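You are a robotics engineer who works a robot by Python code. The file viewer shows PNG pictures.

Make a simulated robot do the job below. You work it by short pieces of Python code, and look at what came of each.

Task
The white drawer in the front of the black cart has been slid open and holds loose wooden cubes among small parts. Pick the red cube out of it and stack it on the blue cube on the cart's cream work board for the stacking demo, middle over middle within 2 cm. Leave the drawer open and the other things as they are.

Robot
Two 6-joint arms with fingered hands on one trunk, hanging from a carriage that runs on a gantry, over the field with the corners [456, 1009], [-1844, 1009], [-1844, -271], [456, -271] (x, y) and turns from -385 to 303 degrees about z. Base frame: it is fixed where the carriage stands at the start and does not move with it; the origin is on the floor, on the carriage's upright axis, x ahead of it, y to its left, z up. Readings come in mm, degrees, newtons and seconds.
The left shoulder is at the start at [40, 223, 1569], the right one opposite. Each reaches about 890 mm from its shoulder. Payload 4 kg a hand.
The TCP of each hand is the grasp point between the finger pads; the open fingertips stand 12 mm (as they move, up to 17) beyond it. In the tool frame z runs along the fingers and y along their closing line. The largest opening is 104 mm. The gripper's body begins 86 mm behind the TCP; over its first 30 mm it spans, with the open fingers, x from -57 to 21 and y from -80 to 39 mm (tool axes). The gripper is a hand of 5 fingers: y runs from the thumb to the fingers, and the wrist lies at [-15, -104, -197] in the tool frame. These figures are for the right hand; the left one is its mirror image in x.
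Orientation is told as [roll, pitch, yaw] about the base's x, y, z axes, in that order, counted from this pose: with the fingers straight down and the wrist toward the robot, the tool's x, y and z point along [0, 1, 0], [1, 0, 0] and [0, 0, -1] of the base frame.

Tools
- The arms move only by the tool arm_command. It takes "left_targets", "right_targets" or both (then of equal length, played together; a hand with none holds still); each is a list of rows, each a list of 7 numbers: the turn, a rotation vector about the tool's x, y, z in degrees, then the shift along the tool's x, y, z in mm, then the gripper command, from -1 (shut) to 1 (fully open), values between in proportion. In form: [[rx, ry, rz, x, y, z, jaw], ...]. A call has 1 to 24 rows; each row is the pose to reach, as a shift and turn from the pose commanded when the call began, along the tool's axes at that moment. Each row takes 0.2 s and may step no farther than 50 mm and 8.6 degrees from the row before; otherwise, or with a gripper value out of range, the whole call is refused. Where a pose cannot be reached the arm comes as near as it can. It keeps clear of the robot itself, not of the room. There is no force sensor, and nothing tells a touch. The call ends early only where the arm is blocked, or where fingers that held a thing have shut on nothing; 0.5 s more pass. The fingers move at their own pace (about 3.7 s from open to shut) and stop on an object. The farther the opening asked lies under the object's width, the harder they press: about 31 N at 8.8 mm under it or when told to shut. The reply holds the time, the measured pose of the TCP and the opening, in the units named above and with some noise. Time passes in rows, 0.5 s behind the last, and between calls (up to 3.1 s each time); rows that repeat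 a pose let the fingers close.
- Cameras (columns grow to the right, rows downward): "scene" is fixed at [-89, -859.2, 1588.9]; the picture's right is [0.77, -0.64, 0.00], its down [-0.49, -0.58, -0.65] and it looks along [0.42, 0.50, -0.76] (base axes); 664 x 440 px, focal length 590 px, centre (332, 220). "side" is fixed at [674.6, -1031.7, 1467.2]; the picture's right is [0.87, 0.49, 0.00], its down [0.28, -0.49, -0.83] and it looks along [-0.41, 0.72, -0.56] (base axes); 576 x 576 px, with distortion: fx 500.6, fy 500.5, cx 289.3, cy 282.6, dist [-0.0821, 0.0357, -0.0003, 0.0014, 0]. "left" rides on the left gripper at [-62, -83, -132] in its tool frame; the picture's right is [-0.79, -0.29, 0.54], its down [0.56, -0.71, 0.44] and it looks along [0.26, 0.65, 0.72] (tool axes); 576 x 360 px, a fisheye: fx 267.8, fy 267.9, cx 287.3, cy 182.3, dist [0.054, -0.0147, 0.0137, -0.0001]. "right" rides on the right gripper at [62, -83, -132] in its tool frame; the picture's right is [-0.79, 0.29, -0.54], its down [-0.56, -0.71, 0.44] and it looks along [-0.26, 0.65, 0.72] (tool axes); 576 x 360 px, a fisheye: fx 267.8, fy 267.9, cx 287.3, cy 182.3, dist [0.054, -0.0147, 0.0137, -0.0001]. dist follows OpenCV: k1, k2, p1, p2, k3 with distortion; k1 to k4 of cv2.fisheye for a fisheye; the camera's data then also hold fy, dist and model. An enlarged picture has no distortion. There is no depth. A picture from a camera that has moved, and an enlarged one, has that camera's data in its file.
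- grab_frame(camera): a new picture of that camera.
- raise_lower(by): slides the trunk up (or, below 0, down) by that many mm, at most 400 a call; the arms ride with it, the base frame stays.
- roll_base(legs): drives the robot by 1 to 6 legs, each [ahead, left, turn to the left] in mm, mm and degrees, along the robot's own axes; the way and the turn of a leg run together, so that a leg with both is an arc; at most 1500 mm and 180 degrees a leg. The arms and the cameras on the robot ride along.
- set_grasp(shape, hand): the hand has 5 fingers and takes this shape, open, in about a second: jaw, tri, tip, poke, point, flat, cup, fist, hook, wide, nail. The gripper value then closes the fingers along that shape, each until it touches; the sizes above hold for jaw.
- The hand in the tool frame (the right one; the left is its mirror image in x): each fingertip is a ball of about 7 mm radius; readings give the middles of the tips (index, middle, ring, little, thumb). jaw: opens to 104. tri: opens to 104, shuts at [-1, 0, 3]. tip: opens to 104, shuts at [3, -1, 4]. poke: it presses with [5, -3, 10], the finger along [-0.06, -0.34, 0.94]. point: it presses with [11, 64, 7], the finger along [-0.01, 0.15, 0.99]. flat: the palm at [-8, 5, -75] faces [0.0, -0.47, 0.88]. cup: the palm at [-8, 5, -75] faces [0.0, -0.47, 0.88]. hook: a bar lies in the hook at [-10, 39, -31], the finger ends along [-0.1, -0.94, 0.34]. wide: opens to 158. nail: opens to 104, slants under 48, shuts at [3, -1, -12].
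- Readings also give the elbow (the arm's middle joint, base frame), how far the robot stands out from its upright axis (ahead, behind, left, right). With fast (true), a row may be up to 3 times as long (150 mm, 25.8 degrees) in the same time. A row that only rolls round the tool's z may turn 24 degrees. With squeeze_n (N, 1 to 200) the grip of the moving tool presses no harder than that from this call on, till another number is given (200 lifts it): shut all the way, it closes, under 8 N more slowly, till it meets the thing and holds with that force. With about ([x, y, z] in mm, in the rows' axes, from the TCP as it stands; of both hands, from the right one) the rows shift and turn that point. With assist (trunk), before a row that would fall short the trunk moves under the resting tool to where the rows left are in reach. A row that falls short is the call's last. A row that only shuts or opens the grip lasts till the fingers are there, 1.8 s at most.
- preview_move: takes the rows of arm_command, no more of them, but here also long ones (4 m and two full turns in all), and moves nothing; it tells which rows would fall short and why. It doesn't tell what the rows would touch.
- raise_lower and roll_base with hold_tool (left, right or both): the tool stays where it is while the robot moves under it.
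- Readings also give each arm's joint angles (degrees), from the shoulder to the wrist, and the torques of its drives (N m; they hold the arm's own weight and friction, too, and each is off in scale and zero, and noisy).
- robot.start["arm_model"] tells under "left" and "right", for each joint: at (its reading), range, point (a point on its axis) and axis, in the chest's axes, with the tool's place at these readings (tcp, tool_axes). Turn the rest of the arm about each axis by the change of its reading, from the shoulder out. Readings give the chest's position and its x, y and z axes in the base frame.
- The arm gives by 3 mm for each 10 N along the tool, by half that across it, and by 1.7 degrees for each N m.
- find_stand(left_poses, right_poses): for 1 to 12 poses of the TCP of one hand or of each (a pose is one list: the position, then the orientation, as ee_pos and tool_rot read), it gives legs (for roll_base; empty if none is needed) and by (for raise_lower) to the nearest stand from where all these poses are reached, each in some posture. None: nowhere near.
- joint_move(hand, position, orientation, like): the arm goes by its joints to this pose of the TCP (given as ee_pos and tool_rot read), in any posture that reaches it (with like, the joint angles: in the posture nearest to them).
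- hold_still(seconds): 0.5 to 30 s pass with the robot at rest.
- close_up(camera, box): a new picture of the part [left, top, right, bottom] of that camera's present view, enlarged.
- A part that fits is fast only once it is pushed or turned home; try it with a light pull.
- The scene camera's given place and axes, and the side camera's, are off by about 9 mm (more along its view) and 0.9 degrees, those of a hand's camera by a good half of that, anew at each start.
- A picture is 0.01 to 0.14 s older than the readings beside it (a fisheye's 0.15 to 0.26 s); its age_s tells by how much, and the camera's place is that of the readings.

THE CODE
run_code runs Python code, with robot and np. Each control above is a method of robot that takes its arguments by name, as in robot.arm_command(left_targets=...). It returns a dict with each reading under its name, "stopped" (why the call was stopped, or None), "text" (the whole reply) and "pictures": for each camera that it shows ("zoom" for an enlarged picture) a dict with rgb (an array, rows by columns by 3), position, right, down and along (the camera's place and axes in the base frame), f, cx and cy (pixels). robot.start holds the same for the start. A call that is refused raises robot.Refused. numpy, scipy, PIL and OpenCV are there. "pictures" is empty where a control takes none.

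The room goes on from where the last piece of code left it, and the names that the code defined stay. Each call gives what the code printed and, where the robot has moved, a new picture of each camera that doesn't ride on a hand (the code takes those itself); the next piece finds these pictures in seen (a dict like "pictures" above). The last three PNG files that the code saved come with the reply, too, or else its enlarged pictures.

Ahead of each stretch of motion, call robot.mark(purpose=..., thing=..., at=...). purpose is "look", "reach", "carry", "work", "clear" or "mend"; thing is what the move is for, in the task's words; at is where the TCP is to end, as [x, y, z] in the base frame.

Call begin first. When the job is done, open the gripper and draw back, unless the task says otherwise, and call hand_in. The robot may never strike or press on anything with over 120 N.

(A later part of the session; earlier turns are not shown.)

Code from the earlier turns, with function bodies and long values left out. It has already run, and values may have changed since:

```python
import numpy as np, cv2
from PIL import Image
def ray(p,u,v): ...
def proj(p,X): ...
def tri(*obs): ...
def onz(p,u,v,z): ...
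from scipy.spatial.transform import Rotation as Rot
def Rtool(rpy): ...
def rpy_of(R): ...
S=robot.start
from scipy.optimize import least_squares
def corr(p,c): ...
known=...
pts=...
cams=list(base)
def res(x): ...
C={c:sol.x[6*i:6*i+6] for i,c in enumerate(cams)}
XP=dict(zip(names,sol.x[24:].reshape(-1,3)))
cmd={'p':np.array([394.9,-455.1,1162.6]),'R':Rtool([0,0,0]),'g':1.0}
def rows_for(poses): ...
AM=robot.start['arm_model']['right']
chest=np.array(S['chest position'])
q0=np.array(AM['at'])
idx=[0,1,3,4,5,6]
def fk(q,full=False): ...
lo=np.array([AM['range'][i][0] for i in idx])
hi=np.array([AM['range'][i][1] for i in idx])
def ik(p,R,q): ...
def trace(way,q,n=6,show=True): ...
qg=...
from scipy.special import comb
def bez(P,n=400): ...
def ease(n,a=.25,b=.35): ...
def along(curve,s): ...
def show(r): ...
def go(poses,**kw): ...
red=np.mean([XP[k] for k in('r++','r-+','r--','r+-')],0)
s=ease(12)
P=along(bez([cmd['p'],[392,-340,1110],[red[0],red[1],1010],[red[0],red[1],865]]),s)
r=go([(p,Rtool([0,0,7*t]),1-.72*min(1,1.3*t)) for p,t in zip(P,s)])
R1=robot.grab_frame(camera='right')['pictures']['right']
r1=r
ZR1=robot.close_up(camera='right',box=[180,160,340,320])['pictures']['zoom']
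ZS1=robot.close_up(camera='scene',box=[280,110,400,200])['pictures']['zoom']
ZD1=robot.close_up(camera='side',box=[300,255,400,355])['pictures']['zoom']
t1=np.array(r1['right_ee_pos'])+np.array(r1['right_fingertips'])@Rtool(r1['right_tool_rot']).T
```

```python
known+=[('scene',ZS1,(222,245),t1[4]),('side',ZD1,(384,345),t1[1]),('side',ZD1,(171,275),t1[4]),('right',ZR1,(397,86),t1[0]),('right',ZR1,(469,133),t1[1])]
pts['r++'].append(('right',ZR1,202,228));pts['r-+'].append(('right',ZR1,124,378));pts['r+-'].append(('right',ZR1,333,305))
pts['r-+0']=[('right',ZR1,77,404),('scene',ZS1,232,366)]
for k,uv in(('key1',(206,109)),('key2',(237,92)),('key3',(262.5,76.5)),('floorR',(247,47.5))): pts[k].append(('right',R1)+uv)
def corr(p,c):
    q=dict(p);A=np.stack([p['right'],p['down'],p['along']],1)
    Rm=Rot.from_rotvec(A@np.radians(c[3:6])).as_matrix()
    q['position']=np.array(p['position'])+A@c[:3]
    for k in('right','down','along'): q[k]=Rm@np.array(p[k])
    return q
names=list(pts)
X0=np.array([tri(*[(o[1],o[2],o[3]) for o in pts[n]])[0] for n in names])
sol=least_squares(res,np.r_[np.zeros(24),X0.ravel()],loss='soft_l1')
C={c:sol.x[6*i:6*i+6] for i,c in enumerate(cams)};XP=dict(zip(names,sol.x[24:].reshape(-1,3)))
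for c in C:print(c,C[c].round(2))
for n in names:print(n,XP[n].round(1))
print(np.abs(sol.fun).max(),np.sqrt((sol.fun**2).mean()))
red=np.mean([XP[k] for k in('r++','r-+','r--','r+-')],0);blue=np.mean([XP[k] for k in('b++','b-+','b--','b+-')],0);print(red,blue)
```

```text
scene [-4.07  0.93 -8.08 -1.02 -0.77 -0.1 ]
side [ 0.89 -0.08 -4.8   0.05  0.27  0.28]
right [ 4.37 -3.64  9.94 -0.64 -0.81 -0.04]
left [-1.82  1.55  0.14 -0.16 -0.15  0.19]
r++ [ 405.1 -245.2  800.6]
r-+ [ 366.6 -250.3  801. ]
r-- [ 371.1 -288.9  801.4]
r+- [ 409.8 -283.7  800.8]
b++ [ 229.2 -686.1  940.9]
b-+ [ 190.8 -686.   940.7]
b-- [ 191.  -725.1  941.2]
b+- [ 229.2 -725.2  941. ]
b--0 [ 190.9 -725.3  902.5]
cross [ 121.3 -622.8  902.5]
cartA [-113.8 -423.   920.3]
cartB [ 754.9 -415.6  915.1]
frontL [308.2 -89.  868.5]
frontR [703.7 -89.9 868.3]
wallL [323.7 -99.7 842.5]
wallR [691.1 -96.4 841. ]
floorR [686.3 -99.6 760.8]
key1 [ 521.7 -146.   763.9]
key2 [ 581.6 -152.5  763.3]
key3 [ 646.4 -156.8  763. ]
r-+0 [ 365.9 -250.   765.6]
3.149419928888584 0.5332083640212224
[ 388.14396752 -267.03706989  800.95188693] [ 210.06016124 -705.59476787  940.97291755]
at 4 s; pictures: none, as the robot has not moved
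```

```python
G=np.array([388.6,-266.5,786.]);Rg=Rtool([0,0,7])
robot.mark(purpose='reach',thing='red cube',at=G.tolist())
s=ease(5,.3,.6)
poses=[(cmd['p']*(1-t)+G*t,Rg,.28) for t in s]+[(G,Rg,-1.0)]
r=go(poses,squeeze_n=18)
R2=robot.grab_frame(camera='right')['pictures']['right']
ZR2=robot.close_up(camera='right',box=[200,160,370,330])['pictures']['zoom']
ZS2=robot.close_up(camera='scene',box=[280,125,400,215])['pictures']['zoom']
ZD2=robot.close_up(camera='side',box=[300,270,400,370])['pictures']['zoom']
r2=r
```

```text
stopped None
clock 7.5
right_ee_pos [386.9, -266.4, 785.5]
right_tool_rot [0.1, 0.1, 7.1]
right_opening 31.1
right_fingertips [[6.9, 20.8, 4.1], [-9.7, 20.9, 4.1], [-26.4, -7.0, -60.7], [-42.5, -10.1, -67.0], [-0.1, -27.4, 2.9]]
right_joint angles [3.4, 1.5, 0.0, 45.6, 25.0, -13.4, -29.2]
right_joint torques [9.29, 1.68, -0.56, 4.02, -0.48, 0.65, -0.02]
chest position [0.2, 0.6, 1568.8]
at 7 s; pictures: scene, side, 027_zoom.png, 028_zoom.png, 029_zoom.png
```

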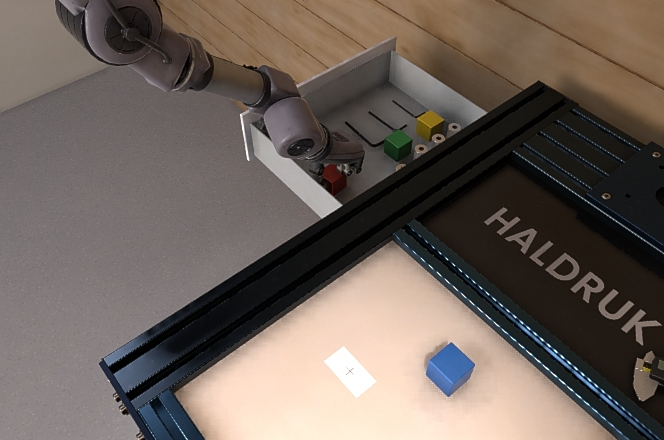

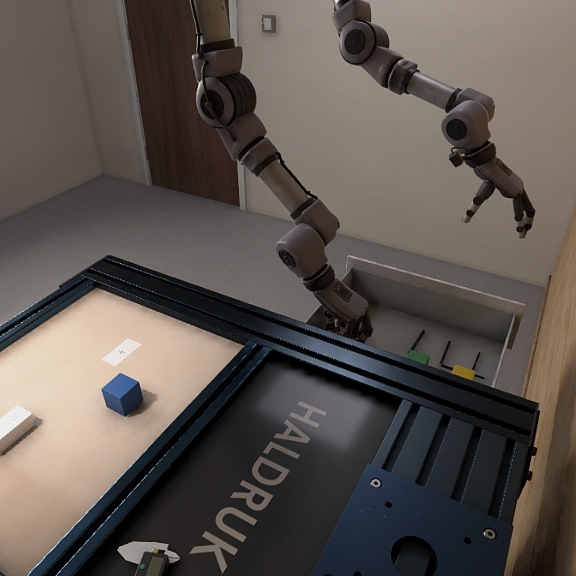

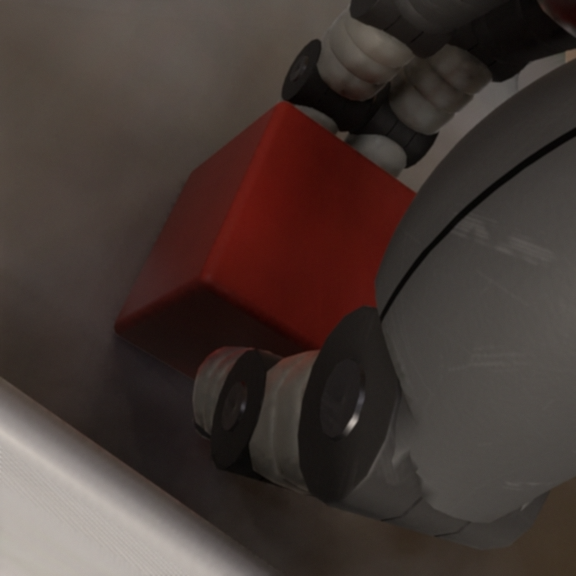

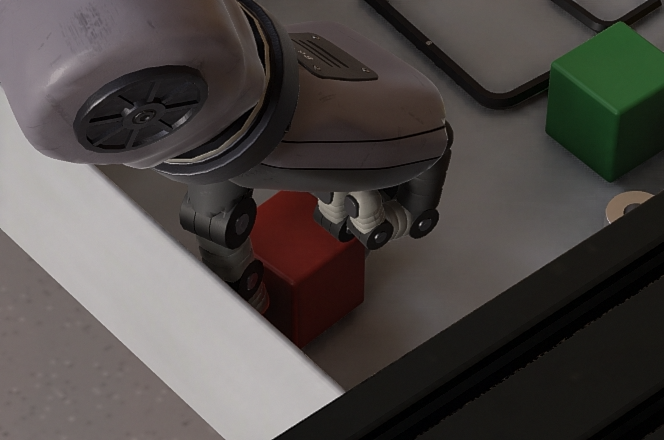

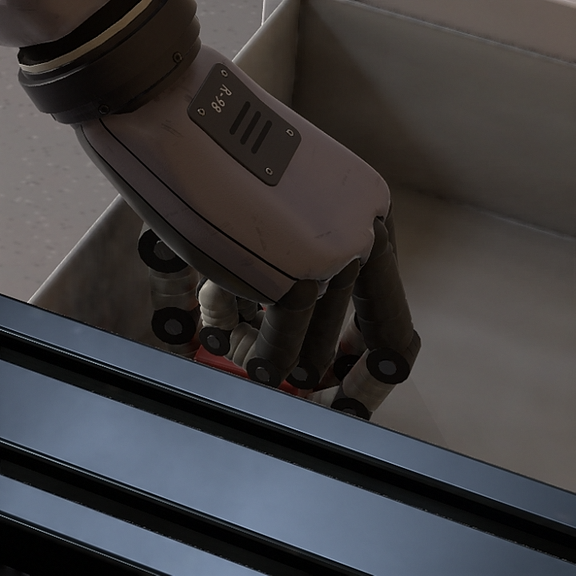

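```python
A=np.array([210.,-708.5,990.])
n=22;s=ease(n,.22,.28)
P=along(bez([cmd['p'],[388,-266,1000],[395,-250,1090],[290,-560,1030],[210,-708,1050],A]),s)
yw=np.r_[np.zeros(4),ease(16,.25,.25),np.ones(2)]*(-97)+7
q=np.array(r2['right_joint angles'])
prev=cmd['p'];py=7;ok=True
for p,y in zip(P,yw):
    q,e=ik(p,Rtool([0,0,y]),q);print(p.round(),round(y,1),round(np.linalg.norm(p-prev)),round(y-py,1),q.round(),round(e,1))
    ok&= e<1 and abs(y-py)<8.6 and np.linalg.norm(p-prev)<50 and (p[1]>-340 or p[2]>975);prev=p;py=y
print(ok)
if ok:
    robot.mark(purpose='carry',thing='red cube',at=[210.,-708.5,964.])
    r3=go([(p,Rtool([0,0,y]),-1.0) for p,y in zip(P,yw)])
    ZR3=robot.close_up(camera='right',box=[180,170,360,350])['pictures']['zoom']
    ZS3=robot.close_up(camera='scene',box=[380,290,540,405])['pictures']['zoom']
    ZD3=robot.close_up(camera='side',box=[60,315,170,425])['pictures']['zoom']
```

```text
[ 389. -266.  792.] 7.0 6 0.0 [  2.   1.   0.  48.  22. -14. -26.] 0.0
[ 389. -266.  810.] 7.0 18 0.0 [ -1.   1.   0.  56.  17. -18. -21.] 0.0
[ 388. -266.  837.] 7.0 27 0.0 [ -5.   1.   0.  66.  13. -24. -16.] 0.0
[ 388. -267.  871.] 7.0 34 0.0 [ -9.   1.   0.  76.  10. -31. -13.] 0.0
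[ 387. -270.  908.] 5.6 37 -1.4 [-12.   2.   0.  86.   7. -37.  -9.] 0.0
[ 384. -279.  944.] 1.5 37 -4.1 [-15.   2.   0.  94.   3. -43.  -2.] 0.0
[ 378. -295.  977.] -4.7 37 -6.1 [-17.   3.   0. 101.  -1. -47.   7.] 0.0
[ 369. -321. 1003.] -11.9 37 -7.2 [-19.   6.   0. 106.  -5. -51.  18.] 0.0
[ 358. -353. 1020.] -19.3 37 -7.4 [-22.  11.   0. 109.  -7. -54.  29.] 0.0
[ 345. -386. 1030.] -26.7 38 -7.4 [-24.  16.   0. 111.  -8. -56.  40.] 0.0
[ 332. -421. 1037.] -34.1 38 -7.4 [-27.  22.   0. 111.  -9. -57.  52.] 0.0
[ 318. -456. 1040.] -41.5 38 -7.4 [-29.  28.   0. 110.  -9. -59.  64.] 0.0
[ 305. -491. 1041.] -48.9 38 -7.4 [-31.  34.   0. 109.  -7. -60.  75.] 0.0
[ 291. -526. 1041.] -56.3 38 -7.4 [-34.  39.   0. 107.  -5. -61.  85.] 0.0
[ 276. -560. 1039.] -63.7 38 -7.4 [-35.  44.   0. 104.  -3. -61.  94.] 0.0
[ 262. -595. 1036.] -71.1 38 -7.4 [-37.  48.   0. 101.   1. -61. 102.] 0.0
[ 247. -628. 1032.] -78.3 37 -7.2 [-37.  51.   0.  96.   4. -61. 107.] 0.0
[ 233. -659. 1026.] -84.5 34 -6.1 [-36.  52.   0.  92.   8. -60. 110.] 0.0
[ 222. -685. 1018.] -88.6 29 -4.1 [-35.  52.   0.  86.  10. -59. 111.] 0.0
[ 213. -702. 1007.] -90.0 22 -1.4 [-33.  51.   0.  81.  10. -56. 109.] 0.0
[ 210. -708.  995.] -90.0 14 0.0 [-30.  49.   0.  77.   9. -54. 107.] 0.0
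[ 210. -708.  990.] -90.0 5 0.0 [-29.  48.   0.  76.   9. -53. 106.] 0.0
True
stopped stopped in row 15 (right hand): the held thing left the tool; the commanded pose is now the measured one
clock 10.9
right_ee_pos [280.9, -546.8, 1040.5]
right_tool_rot [0.2, 0.3, -60.3]
right_opening 12.4
right_fingertips [[7.9, 14.7, 4.6], [-9.7, 12.0, 4.3], [-26.1, -8.1, -56.5], [-42.1, -10.0, -61.8], [0.2, -13.9, 2.6]]
right_joint angles [-35.3, 42.9, 0.0, 105.5, -3.4, -60.6, 90.6]
right_joint torques [2.0, 10.7, -0.29, 3.69, -1.17, 0.03, -0.08]
chest position [0.2, 0.7, 1568.8]
at 11 s; pictures: scene, side, 032_zoom.png, 033_zoom.png, 034_zoom.png
```

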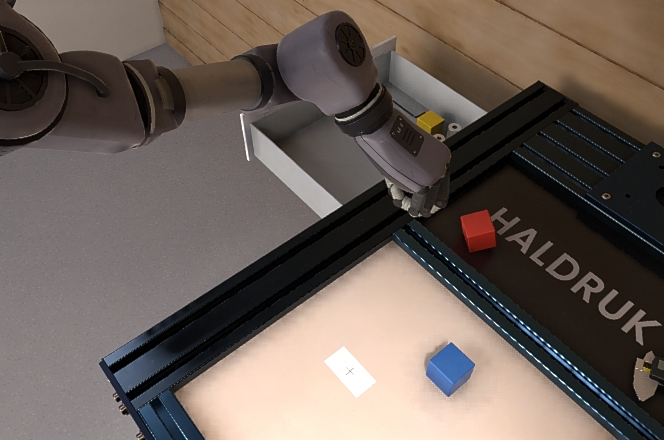

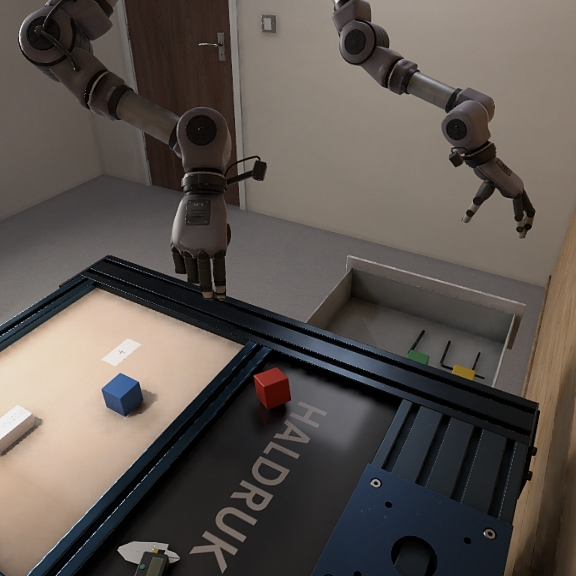

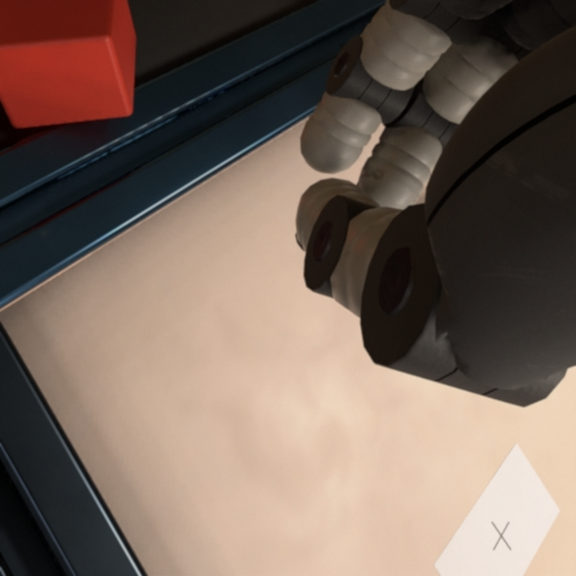

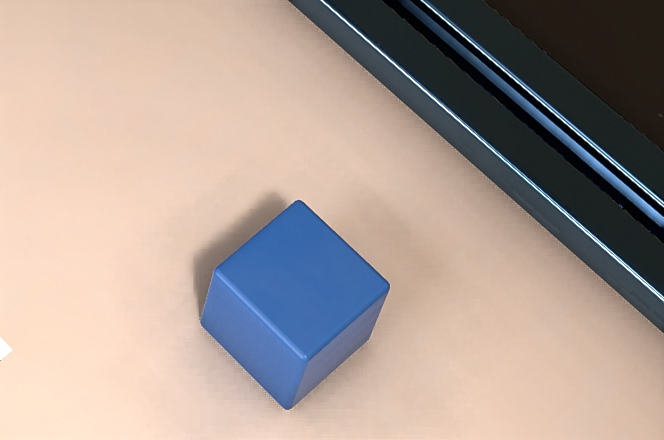

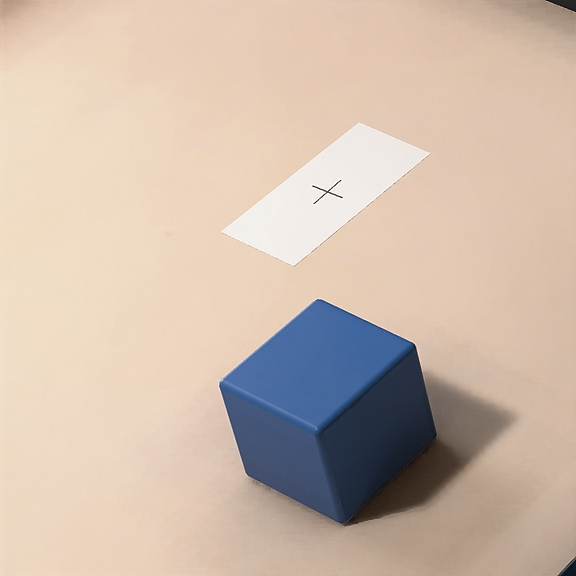

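```python
print(r3['text'])
cmd['p']=np.array(r3['right_ee_pos']);cmd['R']=Rtool(r3['right_tool_rot'])
a=robot.close_up(camera='scene',box=[425,195,535,268]);ZS4=a['pictures']['zoom'];print(a['text'])
ZD4=robot.close_up(camera='side',box=[225,340,321,436])['pictures']['zoom']
ZR4=robot.close_up(camera='right',box=[140,110,340,310])['pictures']['zoom']
```

```text
clock: 10.9
left_ee_pos: [600.0, -1.8, 981.9]
left_tool_rot: [0.0, 0.1, 0.1]
left_opening: 103.5
left_shape: jaw
left_fingertips: [[-10.7, 58.5, 3.6], [9.9, 58.8, 4.2], [30.6, 59.3, -0.6], [55.4, 55.9, -18.4], [0.1, -58.6, 2.5]]
left_joint angles: [27.9, -15.0, 0.0, 47.4, 156.7, 40.4, -164.3]
left_joint torques: [15.86, -6.64, 0.19, 6.01, 0.83, -0.72, 0.16]
left_elbow: [223.6, 132.7, 1288.5]
right_ee_pos: [280.9, -546.8, 1040.5]
right_tool_rot: [0.2, 0.3, -60.3]
right_opening: 12.4
right_shape: tri
right_fingertips: [[7.9, 14.7, 4.6], [-9.7, 12.0, 4.3], [-26.1, -8.1, -56.5], [-42.1, -10.0, -61.8], [0.2, -13.9, 2.6]]
right_joint angles: [-35.3, 42.9, 0.0, 105.5, -3.4, -60.6, 90.6]
right_joint torques: [2.0, 10.7, -0.29, 3.69, -1.17, 0.03, -0.08]
right_elbow: [-80.4, -458.4, 1344.9]
right joints allow a turn about the tool's z of: [80.0, -60.0]
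trunk travel left (down, up): [-742.0, 58.0]
robot x, y, heading: [-0.3, 2.5, -0.1]
stands out: [676.0, 152.0, 291.0, 601.0]
chest position: [0.2, 0.7, 1568.8]
chest axes: [[1.0, 0.0001, 0.0], [-0.0001, 1.0, 0.0002], [0.0, -0.0002, 1.0]]
stopped in row 15 (right hand): the held thing left the tool; the commanded pose is now the measured one
6.03 times; it has an f, cx and cy of its own
at 11 s; pictures: 036_zoom.png, 037_zoom.png, 038_zoom.png
```

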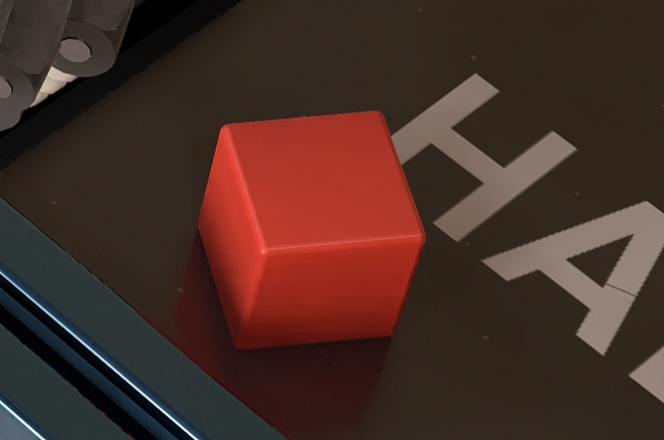

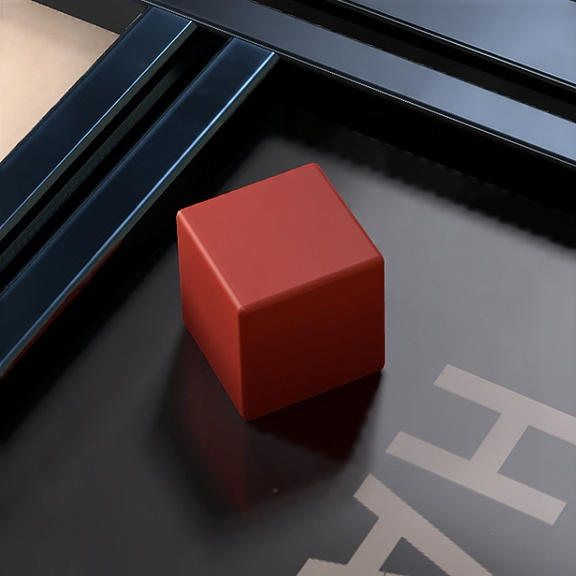

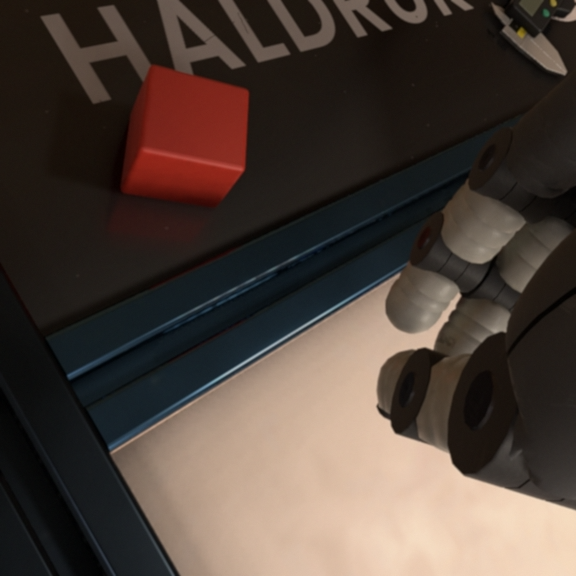

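```python
a,b,c=corr(ZS4,C['scene']),corr(ZD4,C['side']),corr(ZR4,C['right'])
Q=[tri((a,221,123),(b,315,162),(c,138,147)),tri((a,381,109),(b,385,258),(c,151,64)),tri((a,427,236),(b,241,310),(c,250,89)),tri((a,264,252),(b,176,211),(c,246,170))]
for x in Q:print(x)
print('bottom',tri((a,391,337),(b,245,421)),tri((a,235,350),(b,183,320),(c,216,208)),tri((a,197,225),(c,120,191)))
Qp=np.array([x[0] for x in Q]);print(Qp.mean(0));E=np.roll(Qp,-1,0)-Qp;print(np.linalg.norm(E,axis=1),np.degrees(np.arctan2(E[:,1],E[:,0])))
print('rail end',tri((b,279,55),(c,48,337)),tri((b,236,38),(c,68,378)))
# the first grip, cube in the tool frame
def cube_pts(x,sz,signs): return x[:3]+ (np.array(signs)*sz/2)@Rot.from_rotvec(np.radians(x[3:6])).as_matrix().T
def fit_cube(obs,x0,sz):
    def f(x):
        return np.concatenate([(proj(p,cube_pts(x,sz,[sg]))[0]-uv)*np.linalg.norm(x[:3]-p['position'])/p['f'] for p,sg,uv in obs])
    s=least_squares(f,np.array(x0,float));return s.x,np.abs(s.fun).max()
c2=corr(ZR2,C['right']);s2=corr(ZS2,C['scene'])
obs=[(c2,(1,1,1),(284,99)),(c2,(-1,1,1),(204,277)),(c2,(-1,1,-1),(112,329)),(c2,(1,1,-1),(190,173)),(s2,(-1,-1,1),(294,284)),(s2,(1,-1,-1),(364,303))]
for sz in(36,38,39):
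    x,e=fit_cube(obs,[386,-267,782,0,0,7],sz);print(sz,x.round(1),round(e,2),'in tool',(Rtool(r2['right_tool_rot']).T@(x[:3]-r2['right_ee_pos'])).round(1))
print(r2['text'])
```

```text
(array([ 391.4, -557.2,  939.8]), [2.5, 1.3, 3.1])
(array([ 423.3, -578.8,  940.4]), [2.3, 0.9, 2.6])
(array([ 401.7, -611.6,  941.2]), [2.4, 0.7, 2.6])
(array([ 369.4, -590.2,  940.1]), [2.1, 0.6, 2.2])
bottom (array([ 400.1, -610. ,  899.3]), [0.3, 0.3]) (array([ 369.9, -590. ,  901.3]), [2.7, 0.8, 3.0]) (array([ 392.1, -557.3,  901. ]), [3.1, 3.1])
[ 396.45  -584.45   940.375]
[38.52959901 39.28154783 38.76157892 39.66219863] [ -34.10255701 -123.366366    146.4739858    56.30993247]
rail end (array([ 348.6, -506.9,  917.7]), [0.1, 0.1]) (array([ 333.5, -506. ,  916.8]), [0.5, 0.5])
36 [ 385.6 -266.7  781.3    1.1    1.2    4. ] 2.91 in tool [-0.2 -1.3  4.2]
38 [ 385.1 -267.2  782.5    1.     1.5    3.9] 1.28 in tool [-0.6 -1.9  3. ]
39 [ 384.8 -267.4  783.1    1.     1.6    3.8] 1.46 in tool [-0.8 -2.2  2.4]
clock: 7.5
left_ee_pos: [600.0, -2.1, 982.0]
left_tool_rot: [0.0, 0.1, 0.1]
left_opening: 103.5
left_shape: jaw
left_fingertips: [[-10.7, 58.5, 3.6], [9.9, 58.8, 4.2], [30.6, 59.3, -0.6], [55.4, 55.9, -18.4], [0.1, -58.6, 2.5]]
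left_joint angles: [27.9, -15.0, 0.0, 47.4, 156.7, 40.4, -164.3]
left_joint torques: [16.1, -6.61, -0.29, 6.19, 0.79, -0.67, 0.15]
left_elbow: [223.6, 132.7, 1288.5]
right_ee_pos: [386.9, -266.4, 785.5]
right_tool_rot: [0.1, 0.1, 7.1]
right_opening: 31.1
right_shape: tri
right_fingertips: [[6.9, 20.8, 4.1], [-9.7, 20.9, 4.1], [-26.4, -7.0, -60.7], [-42.5, -10.1, -67.0], [-0.1, -27.4, 2.9]]
right_joint angles: [3.4, 1.5, 0.0, 45.6, 25.0, -13.4, -29.2]
right_joint torques: [9.29, 1.68, -0.56, 4.02, -0.48, 0.65, -0.02]
right_elbow: [91.1, -231.8, 1228.6]
right joints allow a turn about the tool's z of: [0.0, 0.0]
trunk travel left (down, up): [-742.0, 58.0]
robot x, y, heading: [-0.3, 2.5, -0.1]
stands out: [676.0, 94.0, 291.0, 343.0]
chest position: [0.2, 0.6, 1568.8]
chest axes: [[1.0, 0.0, 0.0], [0.0, 1.0, 0.0], [0.0, 0.0, 1.0]]
at 11 s; pictures: none, as the robot has not moved
```

```python
print([tri((a,221,123),(b,315,162)),tri((a,427,236),(b,241,310))])
print('rail edge',onz(b,0,380,917),onz(b,140,215,917))
red2=Qp.mean(0)
for yaw in(-33.7,-123.7):
    print(yaw)
    trace([(cmd['p'],[0,0,-60.3]),([396,-584,980],[0,0,yaw]),([396,-584,921],[0,0,yaw]),([396,-584,980],[0,0,yaw]),([210,-707,990],[0,0,-90])],np.array(r3['right_joint angles']))
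    Rr=Rtool([0,0,yaw]);print((red2+np.array([[10,38,0],[-10,38,0],[0,-39.5,0]])@Rr.T).round())
```

```text
[(array([ 389.7, -556.1,  937.9]), [0.6, 0.6]), (array([ 400.5, -610.3,  939. ]), [0.3, 0.3])]
rail edge [ 349.3 -641.6  917. ] [ 348.4 -577.3  917. ]
-33.7
[ 338. -565. 1010.] [  0.   0. -47.] [-23.  38.   0.  92.   1. -48.  68.] 0.0 elbow [ -37. -436. 1309.]
[ 396. -584.  980.] [  0.   0. -34.] [ -9.  35.   0.  75.  13. -37.  40.] 0.0 elbow [  27. -419. 1285.]
[ 396. -584.  950.] [  0.   0. -34.] [ -5.  32.   0.  68.  12. -33.  37.] 0.0 elbow [  43. -404. 1275.]
[ 396. -584.  921.] [  0.   0. -34.] [ -1.  29.   0.  58.  11. -27.  34.] 0.0 elbow [  63. -389. 1267.]
[ 396. -584.  950.] [  0.   0. -34.] [ -5.  32.   0.  68.  12. -33.  37.] 0.0 elbow [  43. -404. 1275.]
[ 396. -584.  980.] [  0.   0. -34.] [ -9.  35.   0.  75.  13. -37.  40.] 0.0 elbow [  27. -419. 1285.]
[ 303. -646.  985.] [  0.   0. -62.] [-21.  41.   0.  78.   2. -45.  80.] 0.0 elbow [ -24. -450. 1317.]
[ 210. -707.  990.] [  0.   0. -90.] [-29.  48.   0.  76.   8. -54. 106.] 0.0 elbow [ -45. -479. 1354.]
[[ 434. -597.  940.]
 [ 423. -614.  940.]
 [ 364. -563.  940.]]
-123.7
[ 338. -565. 1010.] [  0.   0. -92.] [ -8.  28.   0.  85.  -9. -80.  97.] 0.0 elbow [  26. -384. 1264.]
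[ 396. -584.  980.] [   0.    0. -124.] [ 20.  22.   0.  47. -13. -84. 116.] 0.0 elbow [ 177. -350. 1278.]
[ 396. -584.  950.] [   0.    0. -124.] [ 24.  20.   0.  34. -16. -76. 119.] 0.0 elbow [ 200. -341. 1287.]
[ 396. -584.  921.] [   0.    0. -124.] [ 36.  19.   0.   7. -22. -60. 124.] 2.2 elbow [ 256. -334. 1323.]
[ 396. -584.  950.] [   0.    0. -124.] [ 24.  20.   0.  34. -16. -76. 119.] 0.0 elbow [ 200. -341. 1287.]
[ 396. -584.  980.] [   0.    0. -124.] [ 20.  22.   0.  47. -13. -84. 116.] 0.0 elbow [ 177. -350. 1278.]
[ 303. -646.  985.] [   0.    0. -107.] [ -5.  34.   0.  70.  -2. -76. 107.] 0.0 elbow [  47. -415. 1282.]
[ 210. -707.  990.] [  0.   0. -90.] [-29.  48.   0.  76.   8. -54. 106.] 0.0 elbow [ -45. -479. 1354.]
[[ 384. -622.  940.]
 [ 367. -611.  940.]
 [ 418. -552.  940.]]
at 11 s; pictures: none, as the robot has not moved
```

```python
G2=np.array([397.5,-583.8,921.5])
robot.mark(purpose='mend',thing='red cube',at=G2.tolist())
n=15;s=ease(n,.25,.45)
P=along(bez([cmd['p'],[360,-572,1045],[G2[0],G2[1],1030],[G2[0],G2[1],990],G2]),s)
w=np.r_[ease(10,.3,.4),np.ones(5)]
r0=np.array(r3['right_tool_rot']);rg=np.array([0,0,-33.7])
print(P.round())
poses=[(p,Rtool(r0*(1-t)+rg*t),.2) for p,t in zip(P,w)]+[(G2,Rtool(rg),-1.0)]
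r4=go(poses,squeeze_n=8)
ZR5=robot.close_up(camera='right',box=[200,160,370,330])['pictures']['zoom']
ZS5=robot.close_up(camera='scene',box=[425,190,535,263])['pictures']['zoom']
ZD5=robot.close_up(camera='side',box=[225,330,321,426])['pictures']['zoom']
```

```text
[[ 285. -548. 1041.]
 [ 295. -551. 1041.]
 [ 311. -556. 1041.]
 [ 328. -562. 1040.]
 [ 346. -568. 1037.]
 [ 363. -573. 1031.]
 [ 378. -578. 1021.]
 [ 388. -581. 1006.]
 [ 394. -583.  988.]
 [ 396. -583.  970.]
 [ 397. -584.  954.]
 [ 397. -584.  940.]
 [ 397. -584.  930.]
 [ 397. -584.  924.]
 [ 398. -584.  922.]]
stopped None
clock 16.7
right_ee_pos [397.2, -583.7, 921.8]
right_tool_rot [-0.1, 0.0, -33.9]
right_opening 36.1
right_fingertips [[7.8, 24.1, 4.2], [-10.4, 24.4, 4.8], [-26.0, -6.7, -60.2], [-42.3, -9.4, -64.9], [-0.4, -26.8, 2.7]]
right_joint angles [-1.2, 28.8, 0.0, 58.5, 10.7, -27.8, 34.1]
right_joint torques [8.57, 12.37, -0.32, 4.0, -0.82, 0.66, -0.04]
chest position [0.2, 0.6, 1568.8]
at 17 s; pictures: scene, side, 040_zoom.png, 041_zoom.png, 042_zoom.png
```

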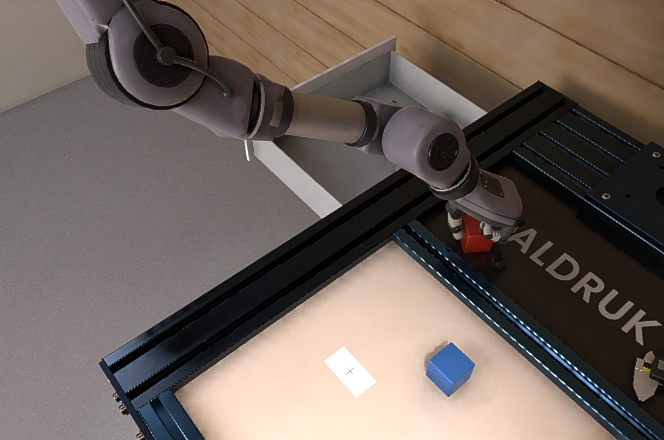

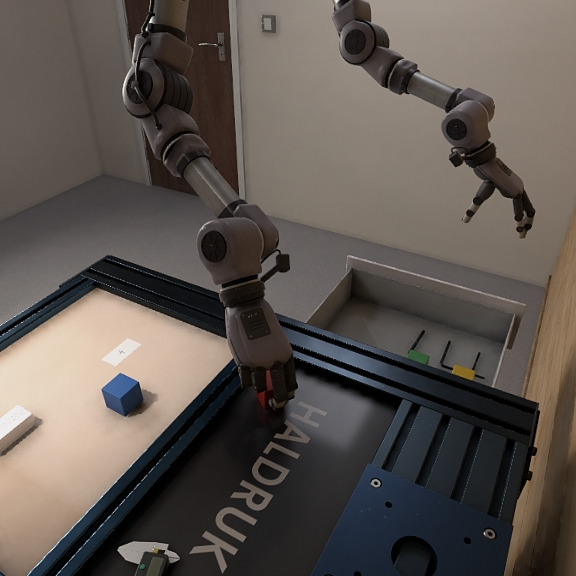

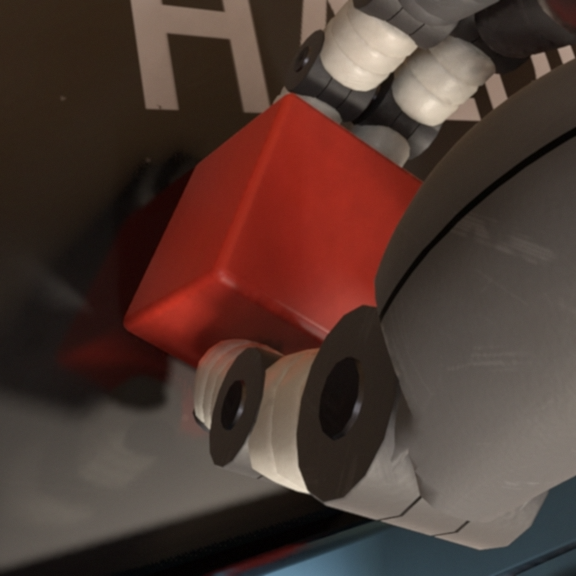

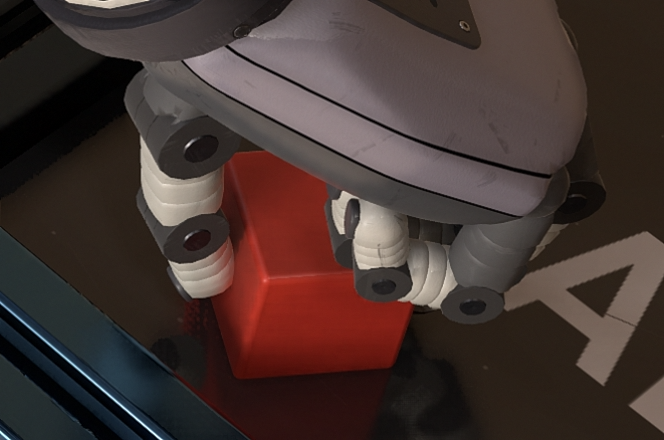

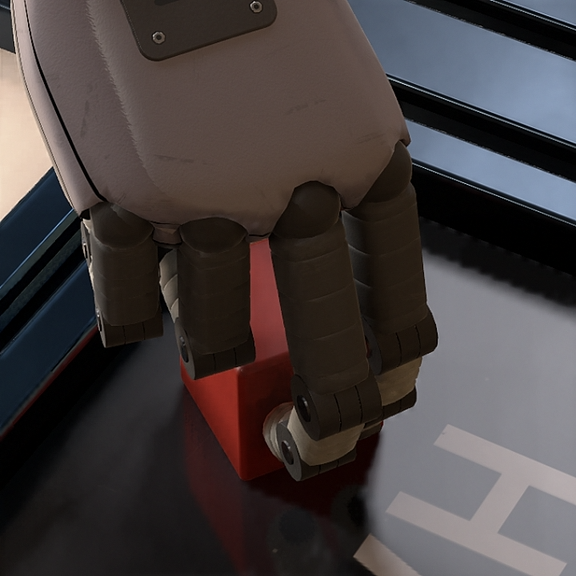

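```python
robot.mark(purpose='carry',thing='red cube',at=[212.,-707.,962.])
s=ease(5,.4,.4);T=G2+np.array([-3,-2,42.]);p0=cmd['p'].copy()
P=along(bez([p0,p0+[0,0,30],T]),s)
r5=go([(p,Rtool(rg),-1.0) for p in P])
ZR6=robot.close_up(camera='right',box=[200,160,370,330])['pictures']['zoom']
Image.fromarray(np.hstack([ZR5['rgb'],ZR6['rgb']])).save('a.png')
```

```text
stopped None
clock 18.2
right_ee_pos [395.3, -583.5, 963.9]
right_tool_rot [-0.1, -0.1, -33.9]
right_opening 35.6
right_fingertips [[7.8, 24.1, 4.2], [-9.7, 22.6, 4.0], [-26.9, -3.9, -66.5], [-43.4, -6.8, -70.8], [-0.4, -26.8, 2.7]]
right_joint angles [-7.1, 33.1, 0.0, 71.2, 12.0, -35.1, 38.7]
right_joint torques [6.5, 13.95, -0.24, 4.17, -0.85, 0.68, -0.04]
chest position [0.2, 0.7, 1568.8]
at 18 s; pictures: scene, side, a.png
```

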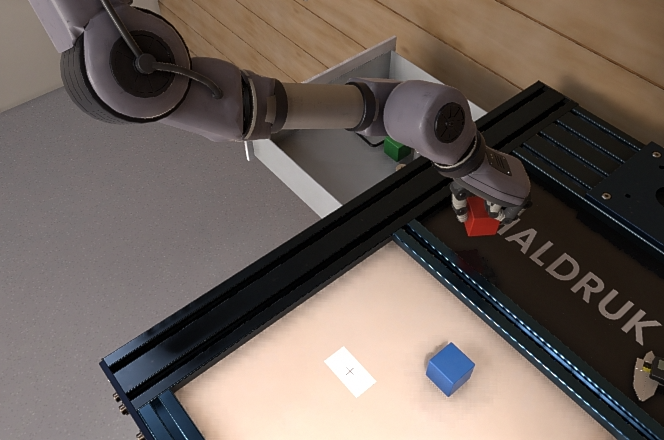

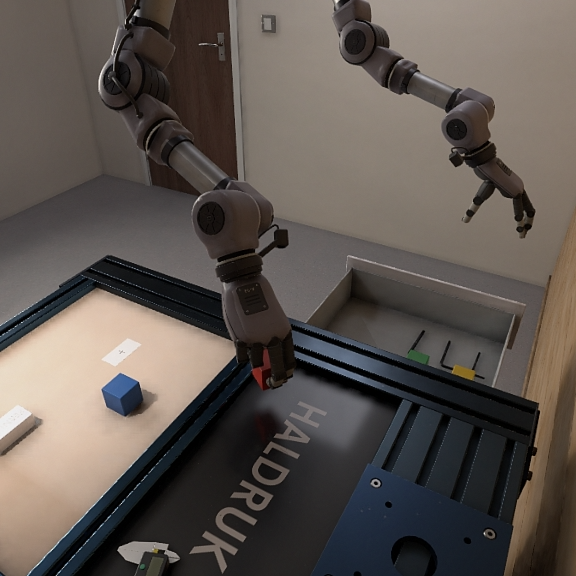

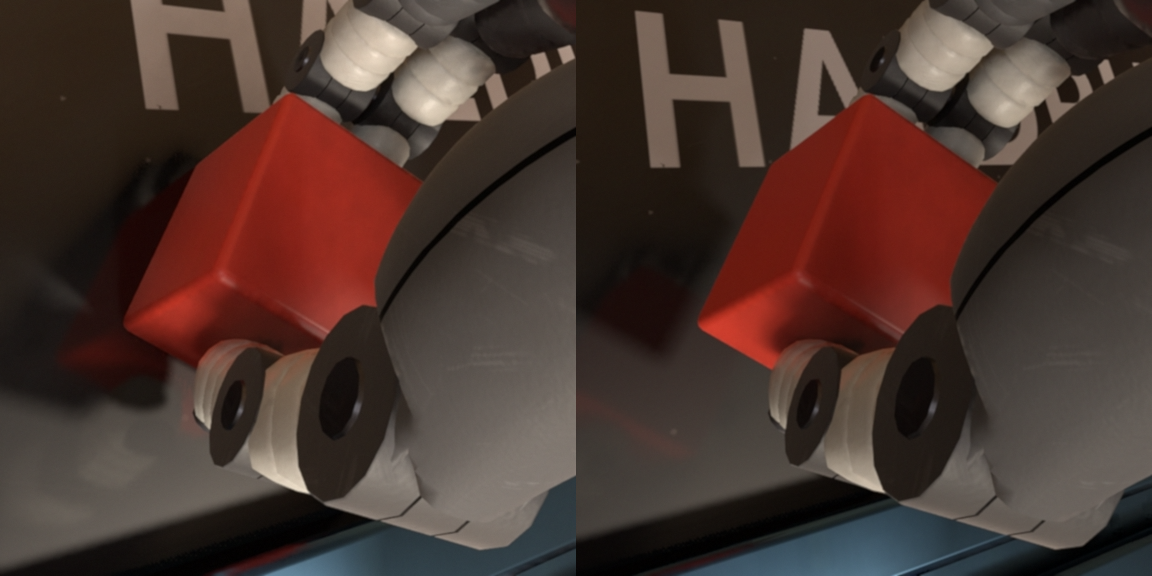

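```python
A=np.array([212.,-706.5,980.]);p0=cmd['p'].copy()
n=12;s=ease(n,.3,.4)
P=along(bez([p0,[365,-605,992],[222,-700,1005],A]),s)
w=np.r_[ease(11,.3,.35),1]
r6=go([(p,Rtool([0,0,-33.7+t*(-90+33.7)]),-1.0) for p,t in zip(P,w)])
ZR7=robot.close_up(camera='right',box=[180,160,370,350])['pictures']['zoom']
ZS7=robot.close_up(camera='scene',box=[390,305,540,405])['pictures']['zoom']
ZD7=robot.close_up(camera='side',box=[60,315,170,425])['pictures']['zoom']
```

```text
stopped None
clock 21.2
right_ee_pos [212.2, -705.3, 980.0]
right_tool_rot [0.1, 0.0, -90.3]
right_opening 35.6
right_fingertips [[7.8, 24.1, 4.2], [-9.7, 22.6, 4.0], [-26.9, -3.9, -66.5], [-43.4, -6.8, -70.8], [-0.4, -26.8, 2.7]]
right_joint angles [-26.8, 46.0, 0.0, 74.0, 6.7, -53.1, 105.3]
right_joint torques [2.24, 14.92, -0.26, 1.95, -1.04, -0.02, -0.04]
chest position [0.2, 0.6, 1568.8]
at 21 s; pictures: scene, side, 048_zoom.png, 049_zoom.png, 050_zoom.png
```

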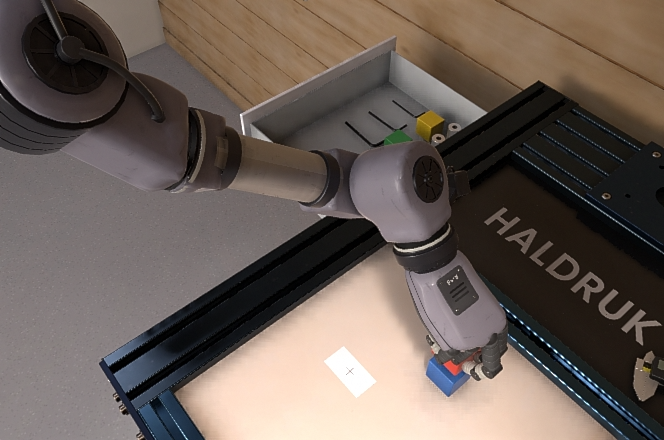

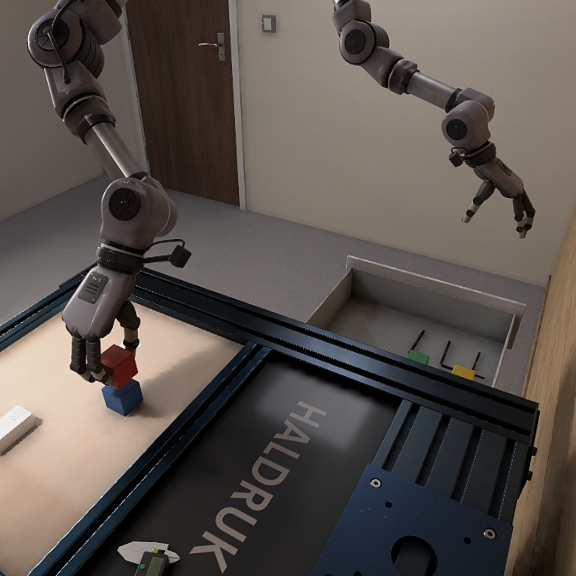

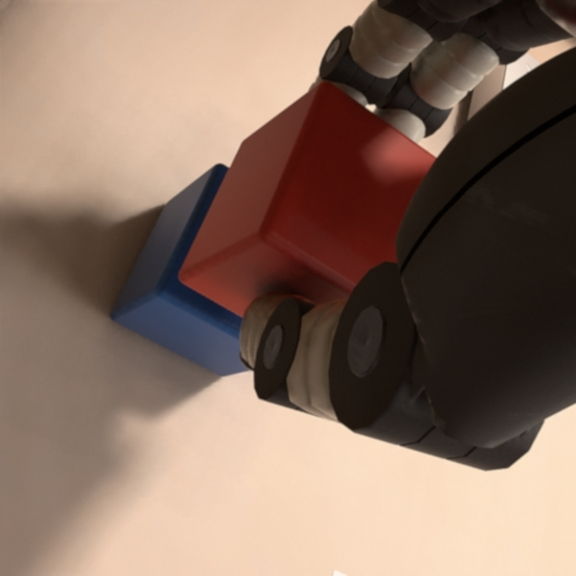

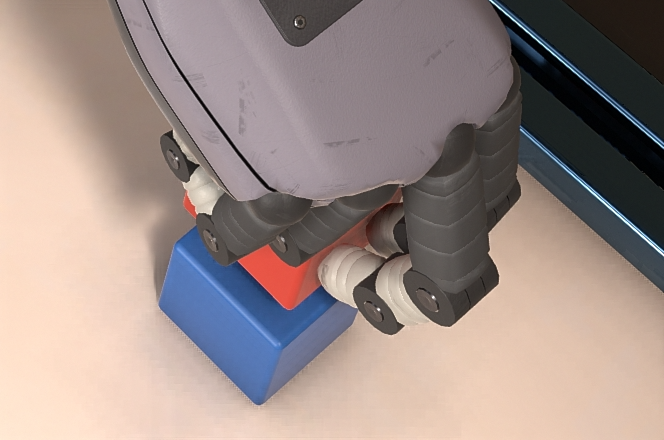

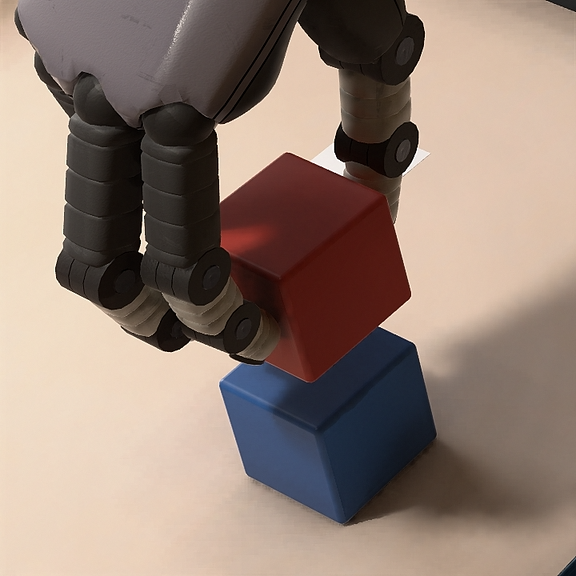

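```python
a,b,c=corr(ZS7,C['scene']),corr(ZD7,C['side']),corr(ZR7,C['right'])
ob_r=[(b,(-1,1,1),(287,151)),(b,(1,1,1),(386,195)),(b,(1,-1,1),(281,278)),(b,(1,-1,-1),(310,384)),(b,(1,1,-1),(413,297)),(a,(-1,-1,-1),(290,311)),(a,(-1,1,-1),(181,206))]
ob_b=[(b,(-1,1,1),(318,298)),(b,(1,1,1),(416,344)),(b,(1,-1,1),(317,433)),(b,(-1,-1,1),(218,383)),(b,(1,-1,-1),(342,526)),(a,(-1,-1,1),(281,347)),(a,(-1,1,1),(175,244)),(a,(-1,-1,-1),(259,406))]
xr,e=fit_cube(ob_r,[210,-705,978,0,0,0],38.5);print(xr.round(1),e)
xb,e=fit_cube(ob_b,[210,-705,921,0,0,0],38.5);print(xb.round(1),e)
print((xr-xb).round(1),'gap',xr[2]-xb[2]-38.5)
```

```text
[ 2.111e+02 -7.042e+02  9.787e+02 -4.000e-01 -1.400e+00 -9.000e-01] 0.6226079141317563
[ 2.101e+02 -7.060e+02  9.220e+02  0.000e+00  3.000e-01 -3.000e-01] 0.4484060307322808
[ 1.   1.8 56.7 -0.4 -1.7 -0.7] gap 18.167949304002036
at 21 s; pictures: none, as the robot has not moved
```

```python
p0=cmd['p'].copy();T=p0+[-1.,-1.8,-18.7]
robot.mark(purpose='carry',thing='red cube',at=T.tolist())
s=ease(4,.25,.6)
Rp=lambda t:Rot.from_rotvec(np.radians([0,1.1*t,.6*t])).as_matrix()@Rtool([0,0,-90])
r7=go([(p0*(1-t)+T*t,Rp(t),-1.0) for t in s])
Eend=np.array([265.,-590.,1085.])
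P=along(bez([T,T+[0,0,80],T+[0,5,115],Eend]),ease(9,.35,.4))
q=np.array(r7['right_joint angles']);emax=0
for p in P: q,e=ik(p,Rp(1),q);emax=max(e,emax)
print(P.round(),q.round(),emax)
if r7['stopped'] is None and emax<1:
    robot.mark(purpose='clear',thing='red cube',at=Eend.tolist())
    r8=go([(T,Rp(1),.35)]+[(p,Rp(1),min(1.,.35+.13*(i+1))) for i,p in enumerate(P)])
ZS8=robot.close_up(camera='scene',box=[390,305,540,405])['pictures']['zoom']
ZD8=robot.close_up(camera='side',box=[60,315,170,425])['pictures']['zoom']
ZB8=robot.close_up(camera='side',box=[290,210,550,470])['pictures']['zoom']
```

```text
stopped None
clock 22.5
right_ee_pos [212.1, -708.7, 962.7]
right_tool_rot [-1.1, -0.2, -89.7]
right_opening 36.2
right_fingertips [[8.2, 22.6, 4.4], [-9.7, 22.6, 4.0], [-26.9, -3.9, -66.5], [-43.4, -6.8, -70.8], [-0.4, -26.8, 2.7]]
right_joint angles [-22.5, 43.0, 0.0, 68.3, 4.6, -51.3, 101.3]
right_joint torques [1.48, 15.07, -0.22, 1.89, -0.68, 0.05, -0.01]
chest position [0.2, 0.5, 1568.9]
[[ 211. -708.  969.]
 [ 211. -708.  991.]
 [ 212. -704. 1022.]
 [ 218. -691. 1050.]
 [ 229. -667. 1069.]
 [ 242. -640. 1078.]
 [ 254. -614. 1083.]
 [ 262. -596. 1084.]
 [ 265. -590. 1085.]] [-34.  53.   0. 109.  10. -83. 114.] 1.1868474687913803e-12
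stopped None
clock 26.1
right_ee_pos [265.2, -589.2, 1084.4]
right_tool_rot [-1.1, -0.2, -89.7]
right_opening 98.2
right_fingertips [[10.7, 57.9, 2.8], [-9.6, 59.4, 3.5], [-26.1, -7.9, -56.9], [-42.5, -10.6, -62.0], [0.9, -59.9, 1.4]]
right_joint angles [-33.1, 52.5, 0.0, 108.9, 9.7, -83.5, 113.9]
right_joint torques [3.25, 12.52, -0.34, 2.98, -1.29, -0.18, -0.07]
chest position [0.2, 0.7, 1568.8]
at 26 s; pictures: scene, side, 054_zoom.png, 055_zoom.png, 056_zoom.png
```

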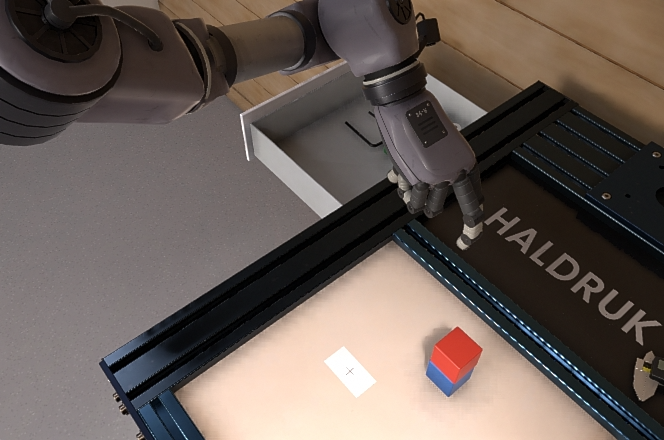

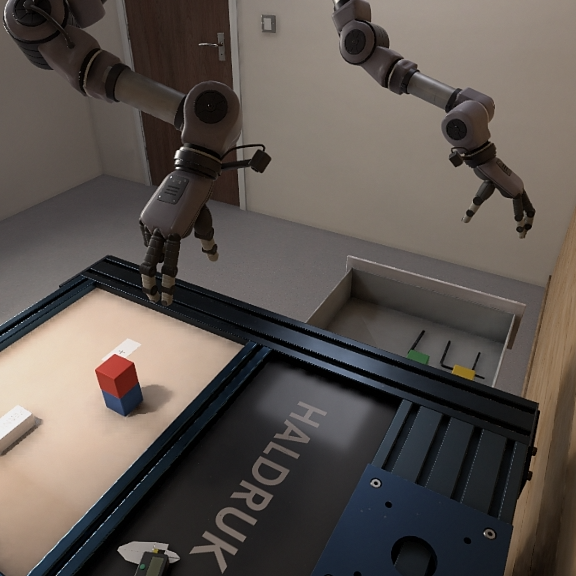

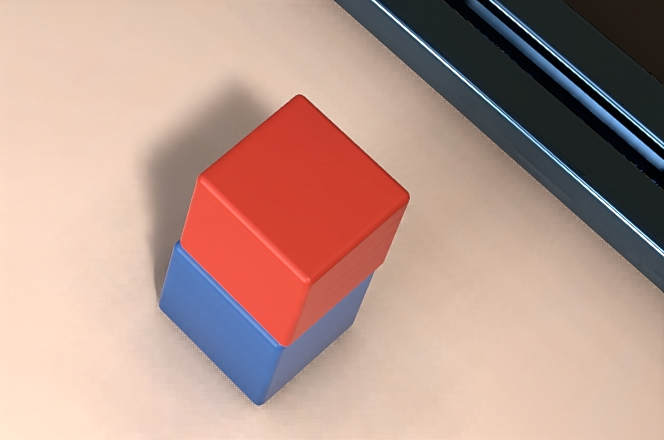

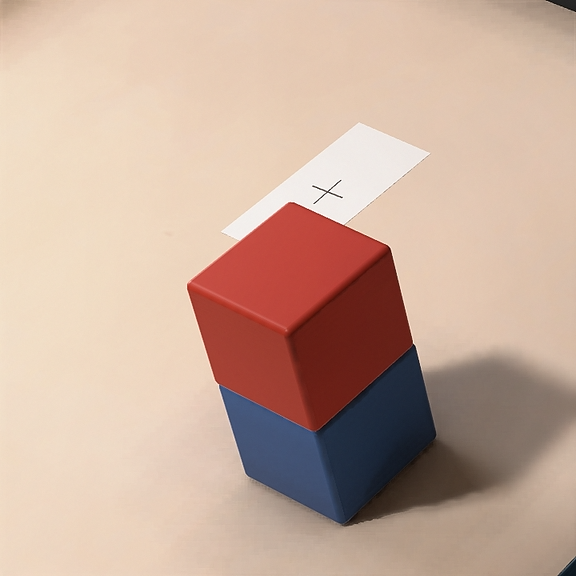

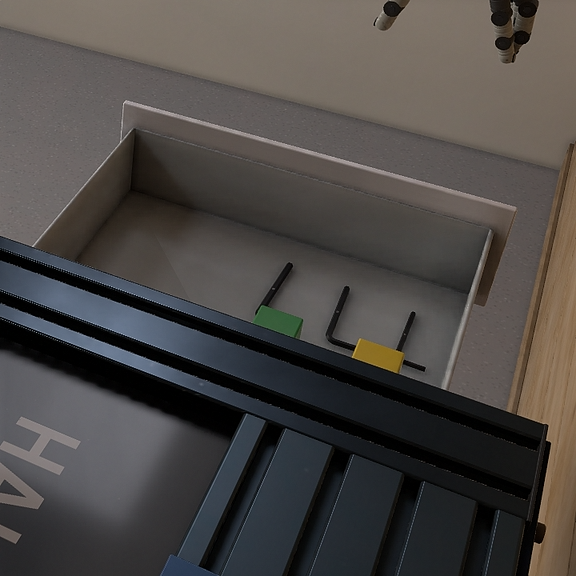

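```python
a,b=corr(ZS8,C['scene']),corr(ZD8,C['side'])
ob=[(b,(-1,1,1),(291,200)),(b,(1,1,1),(391,247)),(b,(1,-1,1),(287,333)),(b,(-1,-1,1),(186,285)),(a,(1,1,1),(300,93)),(a,(-1,1,1),(199,176)),(a,(-1,-1,1),(309,283)),(a,(1,-1,1),(411,196))]
xr,e=fit_cube(ob,[210,-705,960,0,0,0],38.5);np.set_printoptions(suppress=True);print(xr.round(1),(xr-xb).round(1),e)
```

```text
[ 210.7 -706.9  961.7    0.3    0.4   -0.3] [ 0.6 -0.9 39.7  0.3  0.  -0. ] 0.4301826257251294
at 26 s; pictures: none, as the robot has not moved
```

Request:
hand_in()

```text
Handed in.
```

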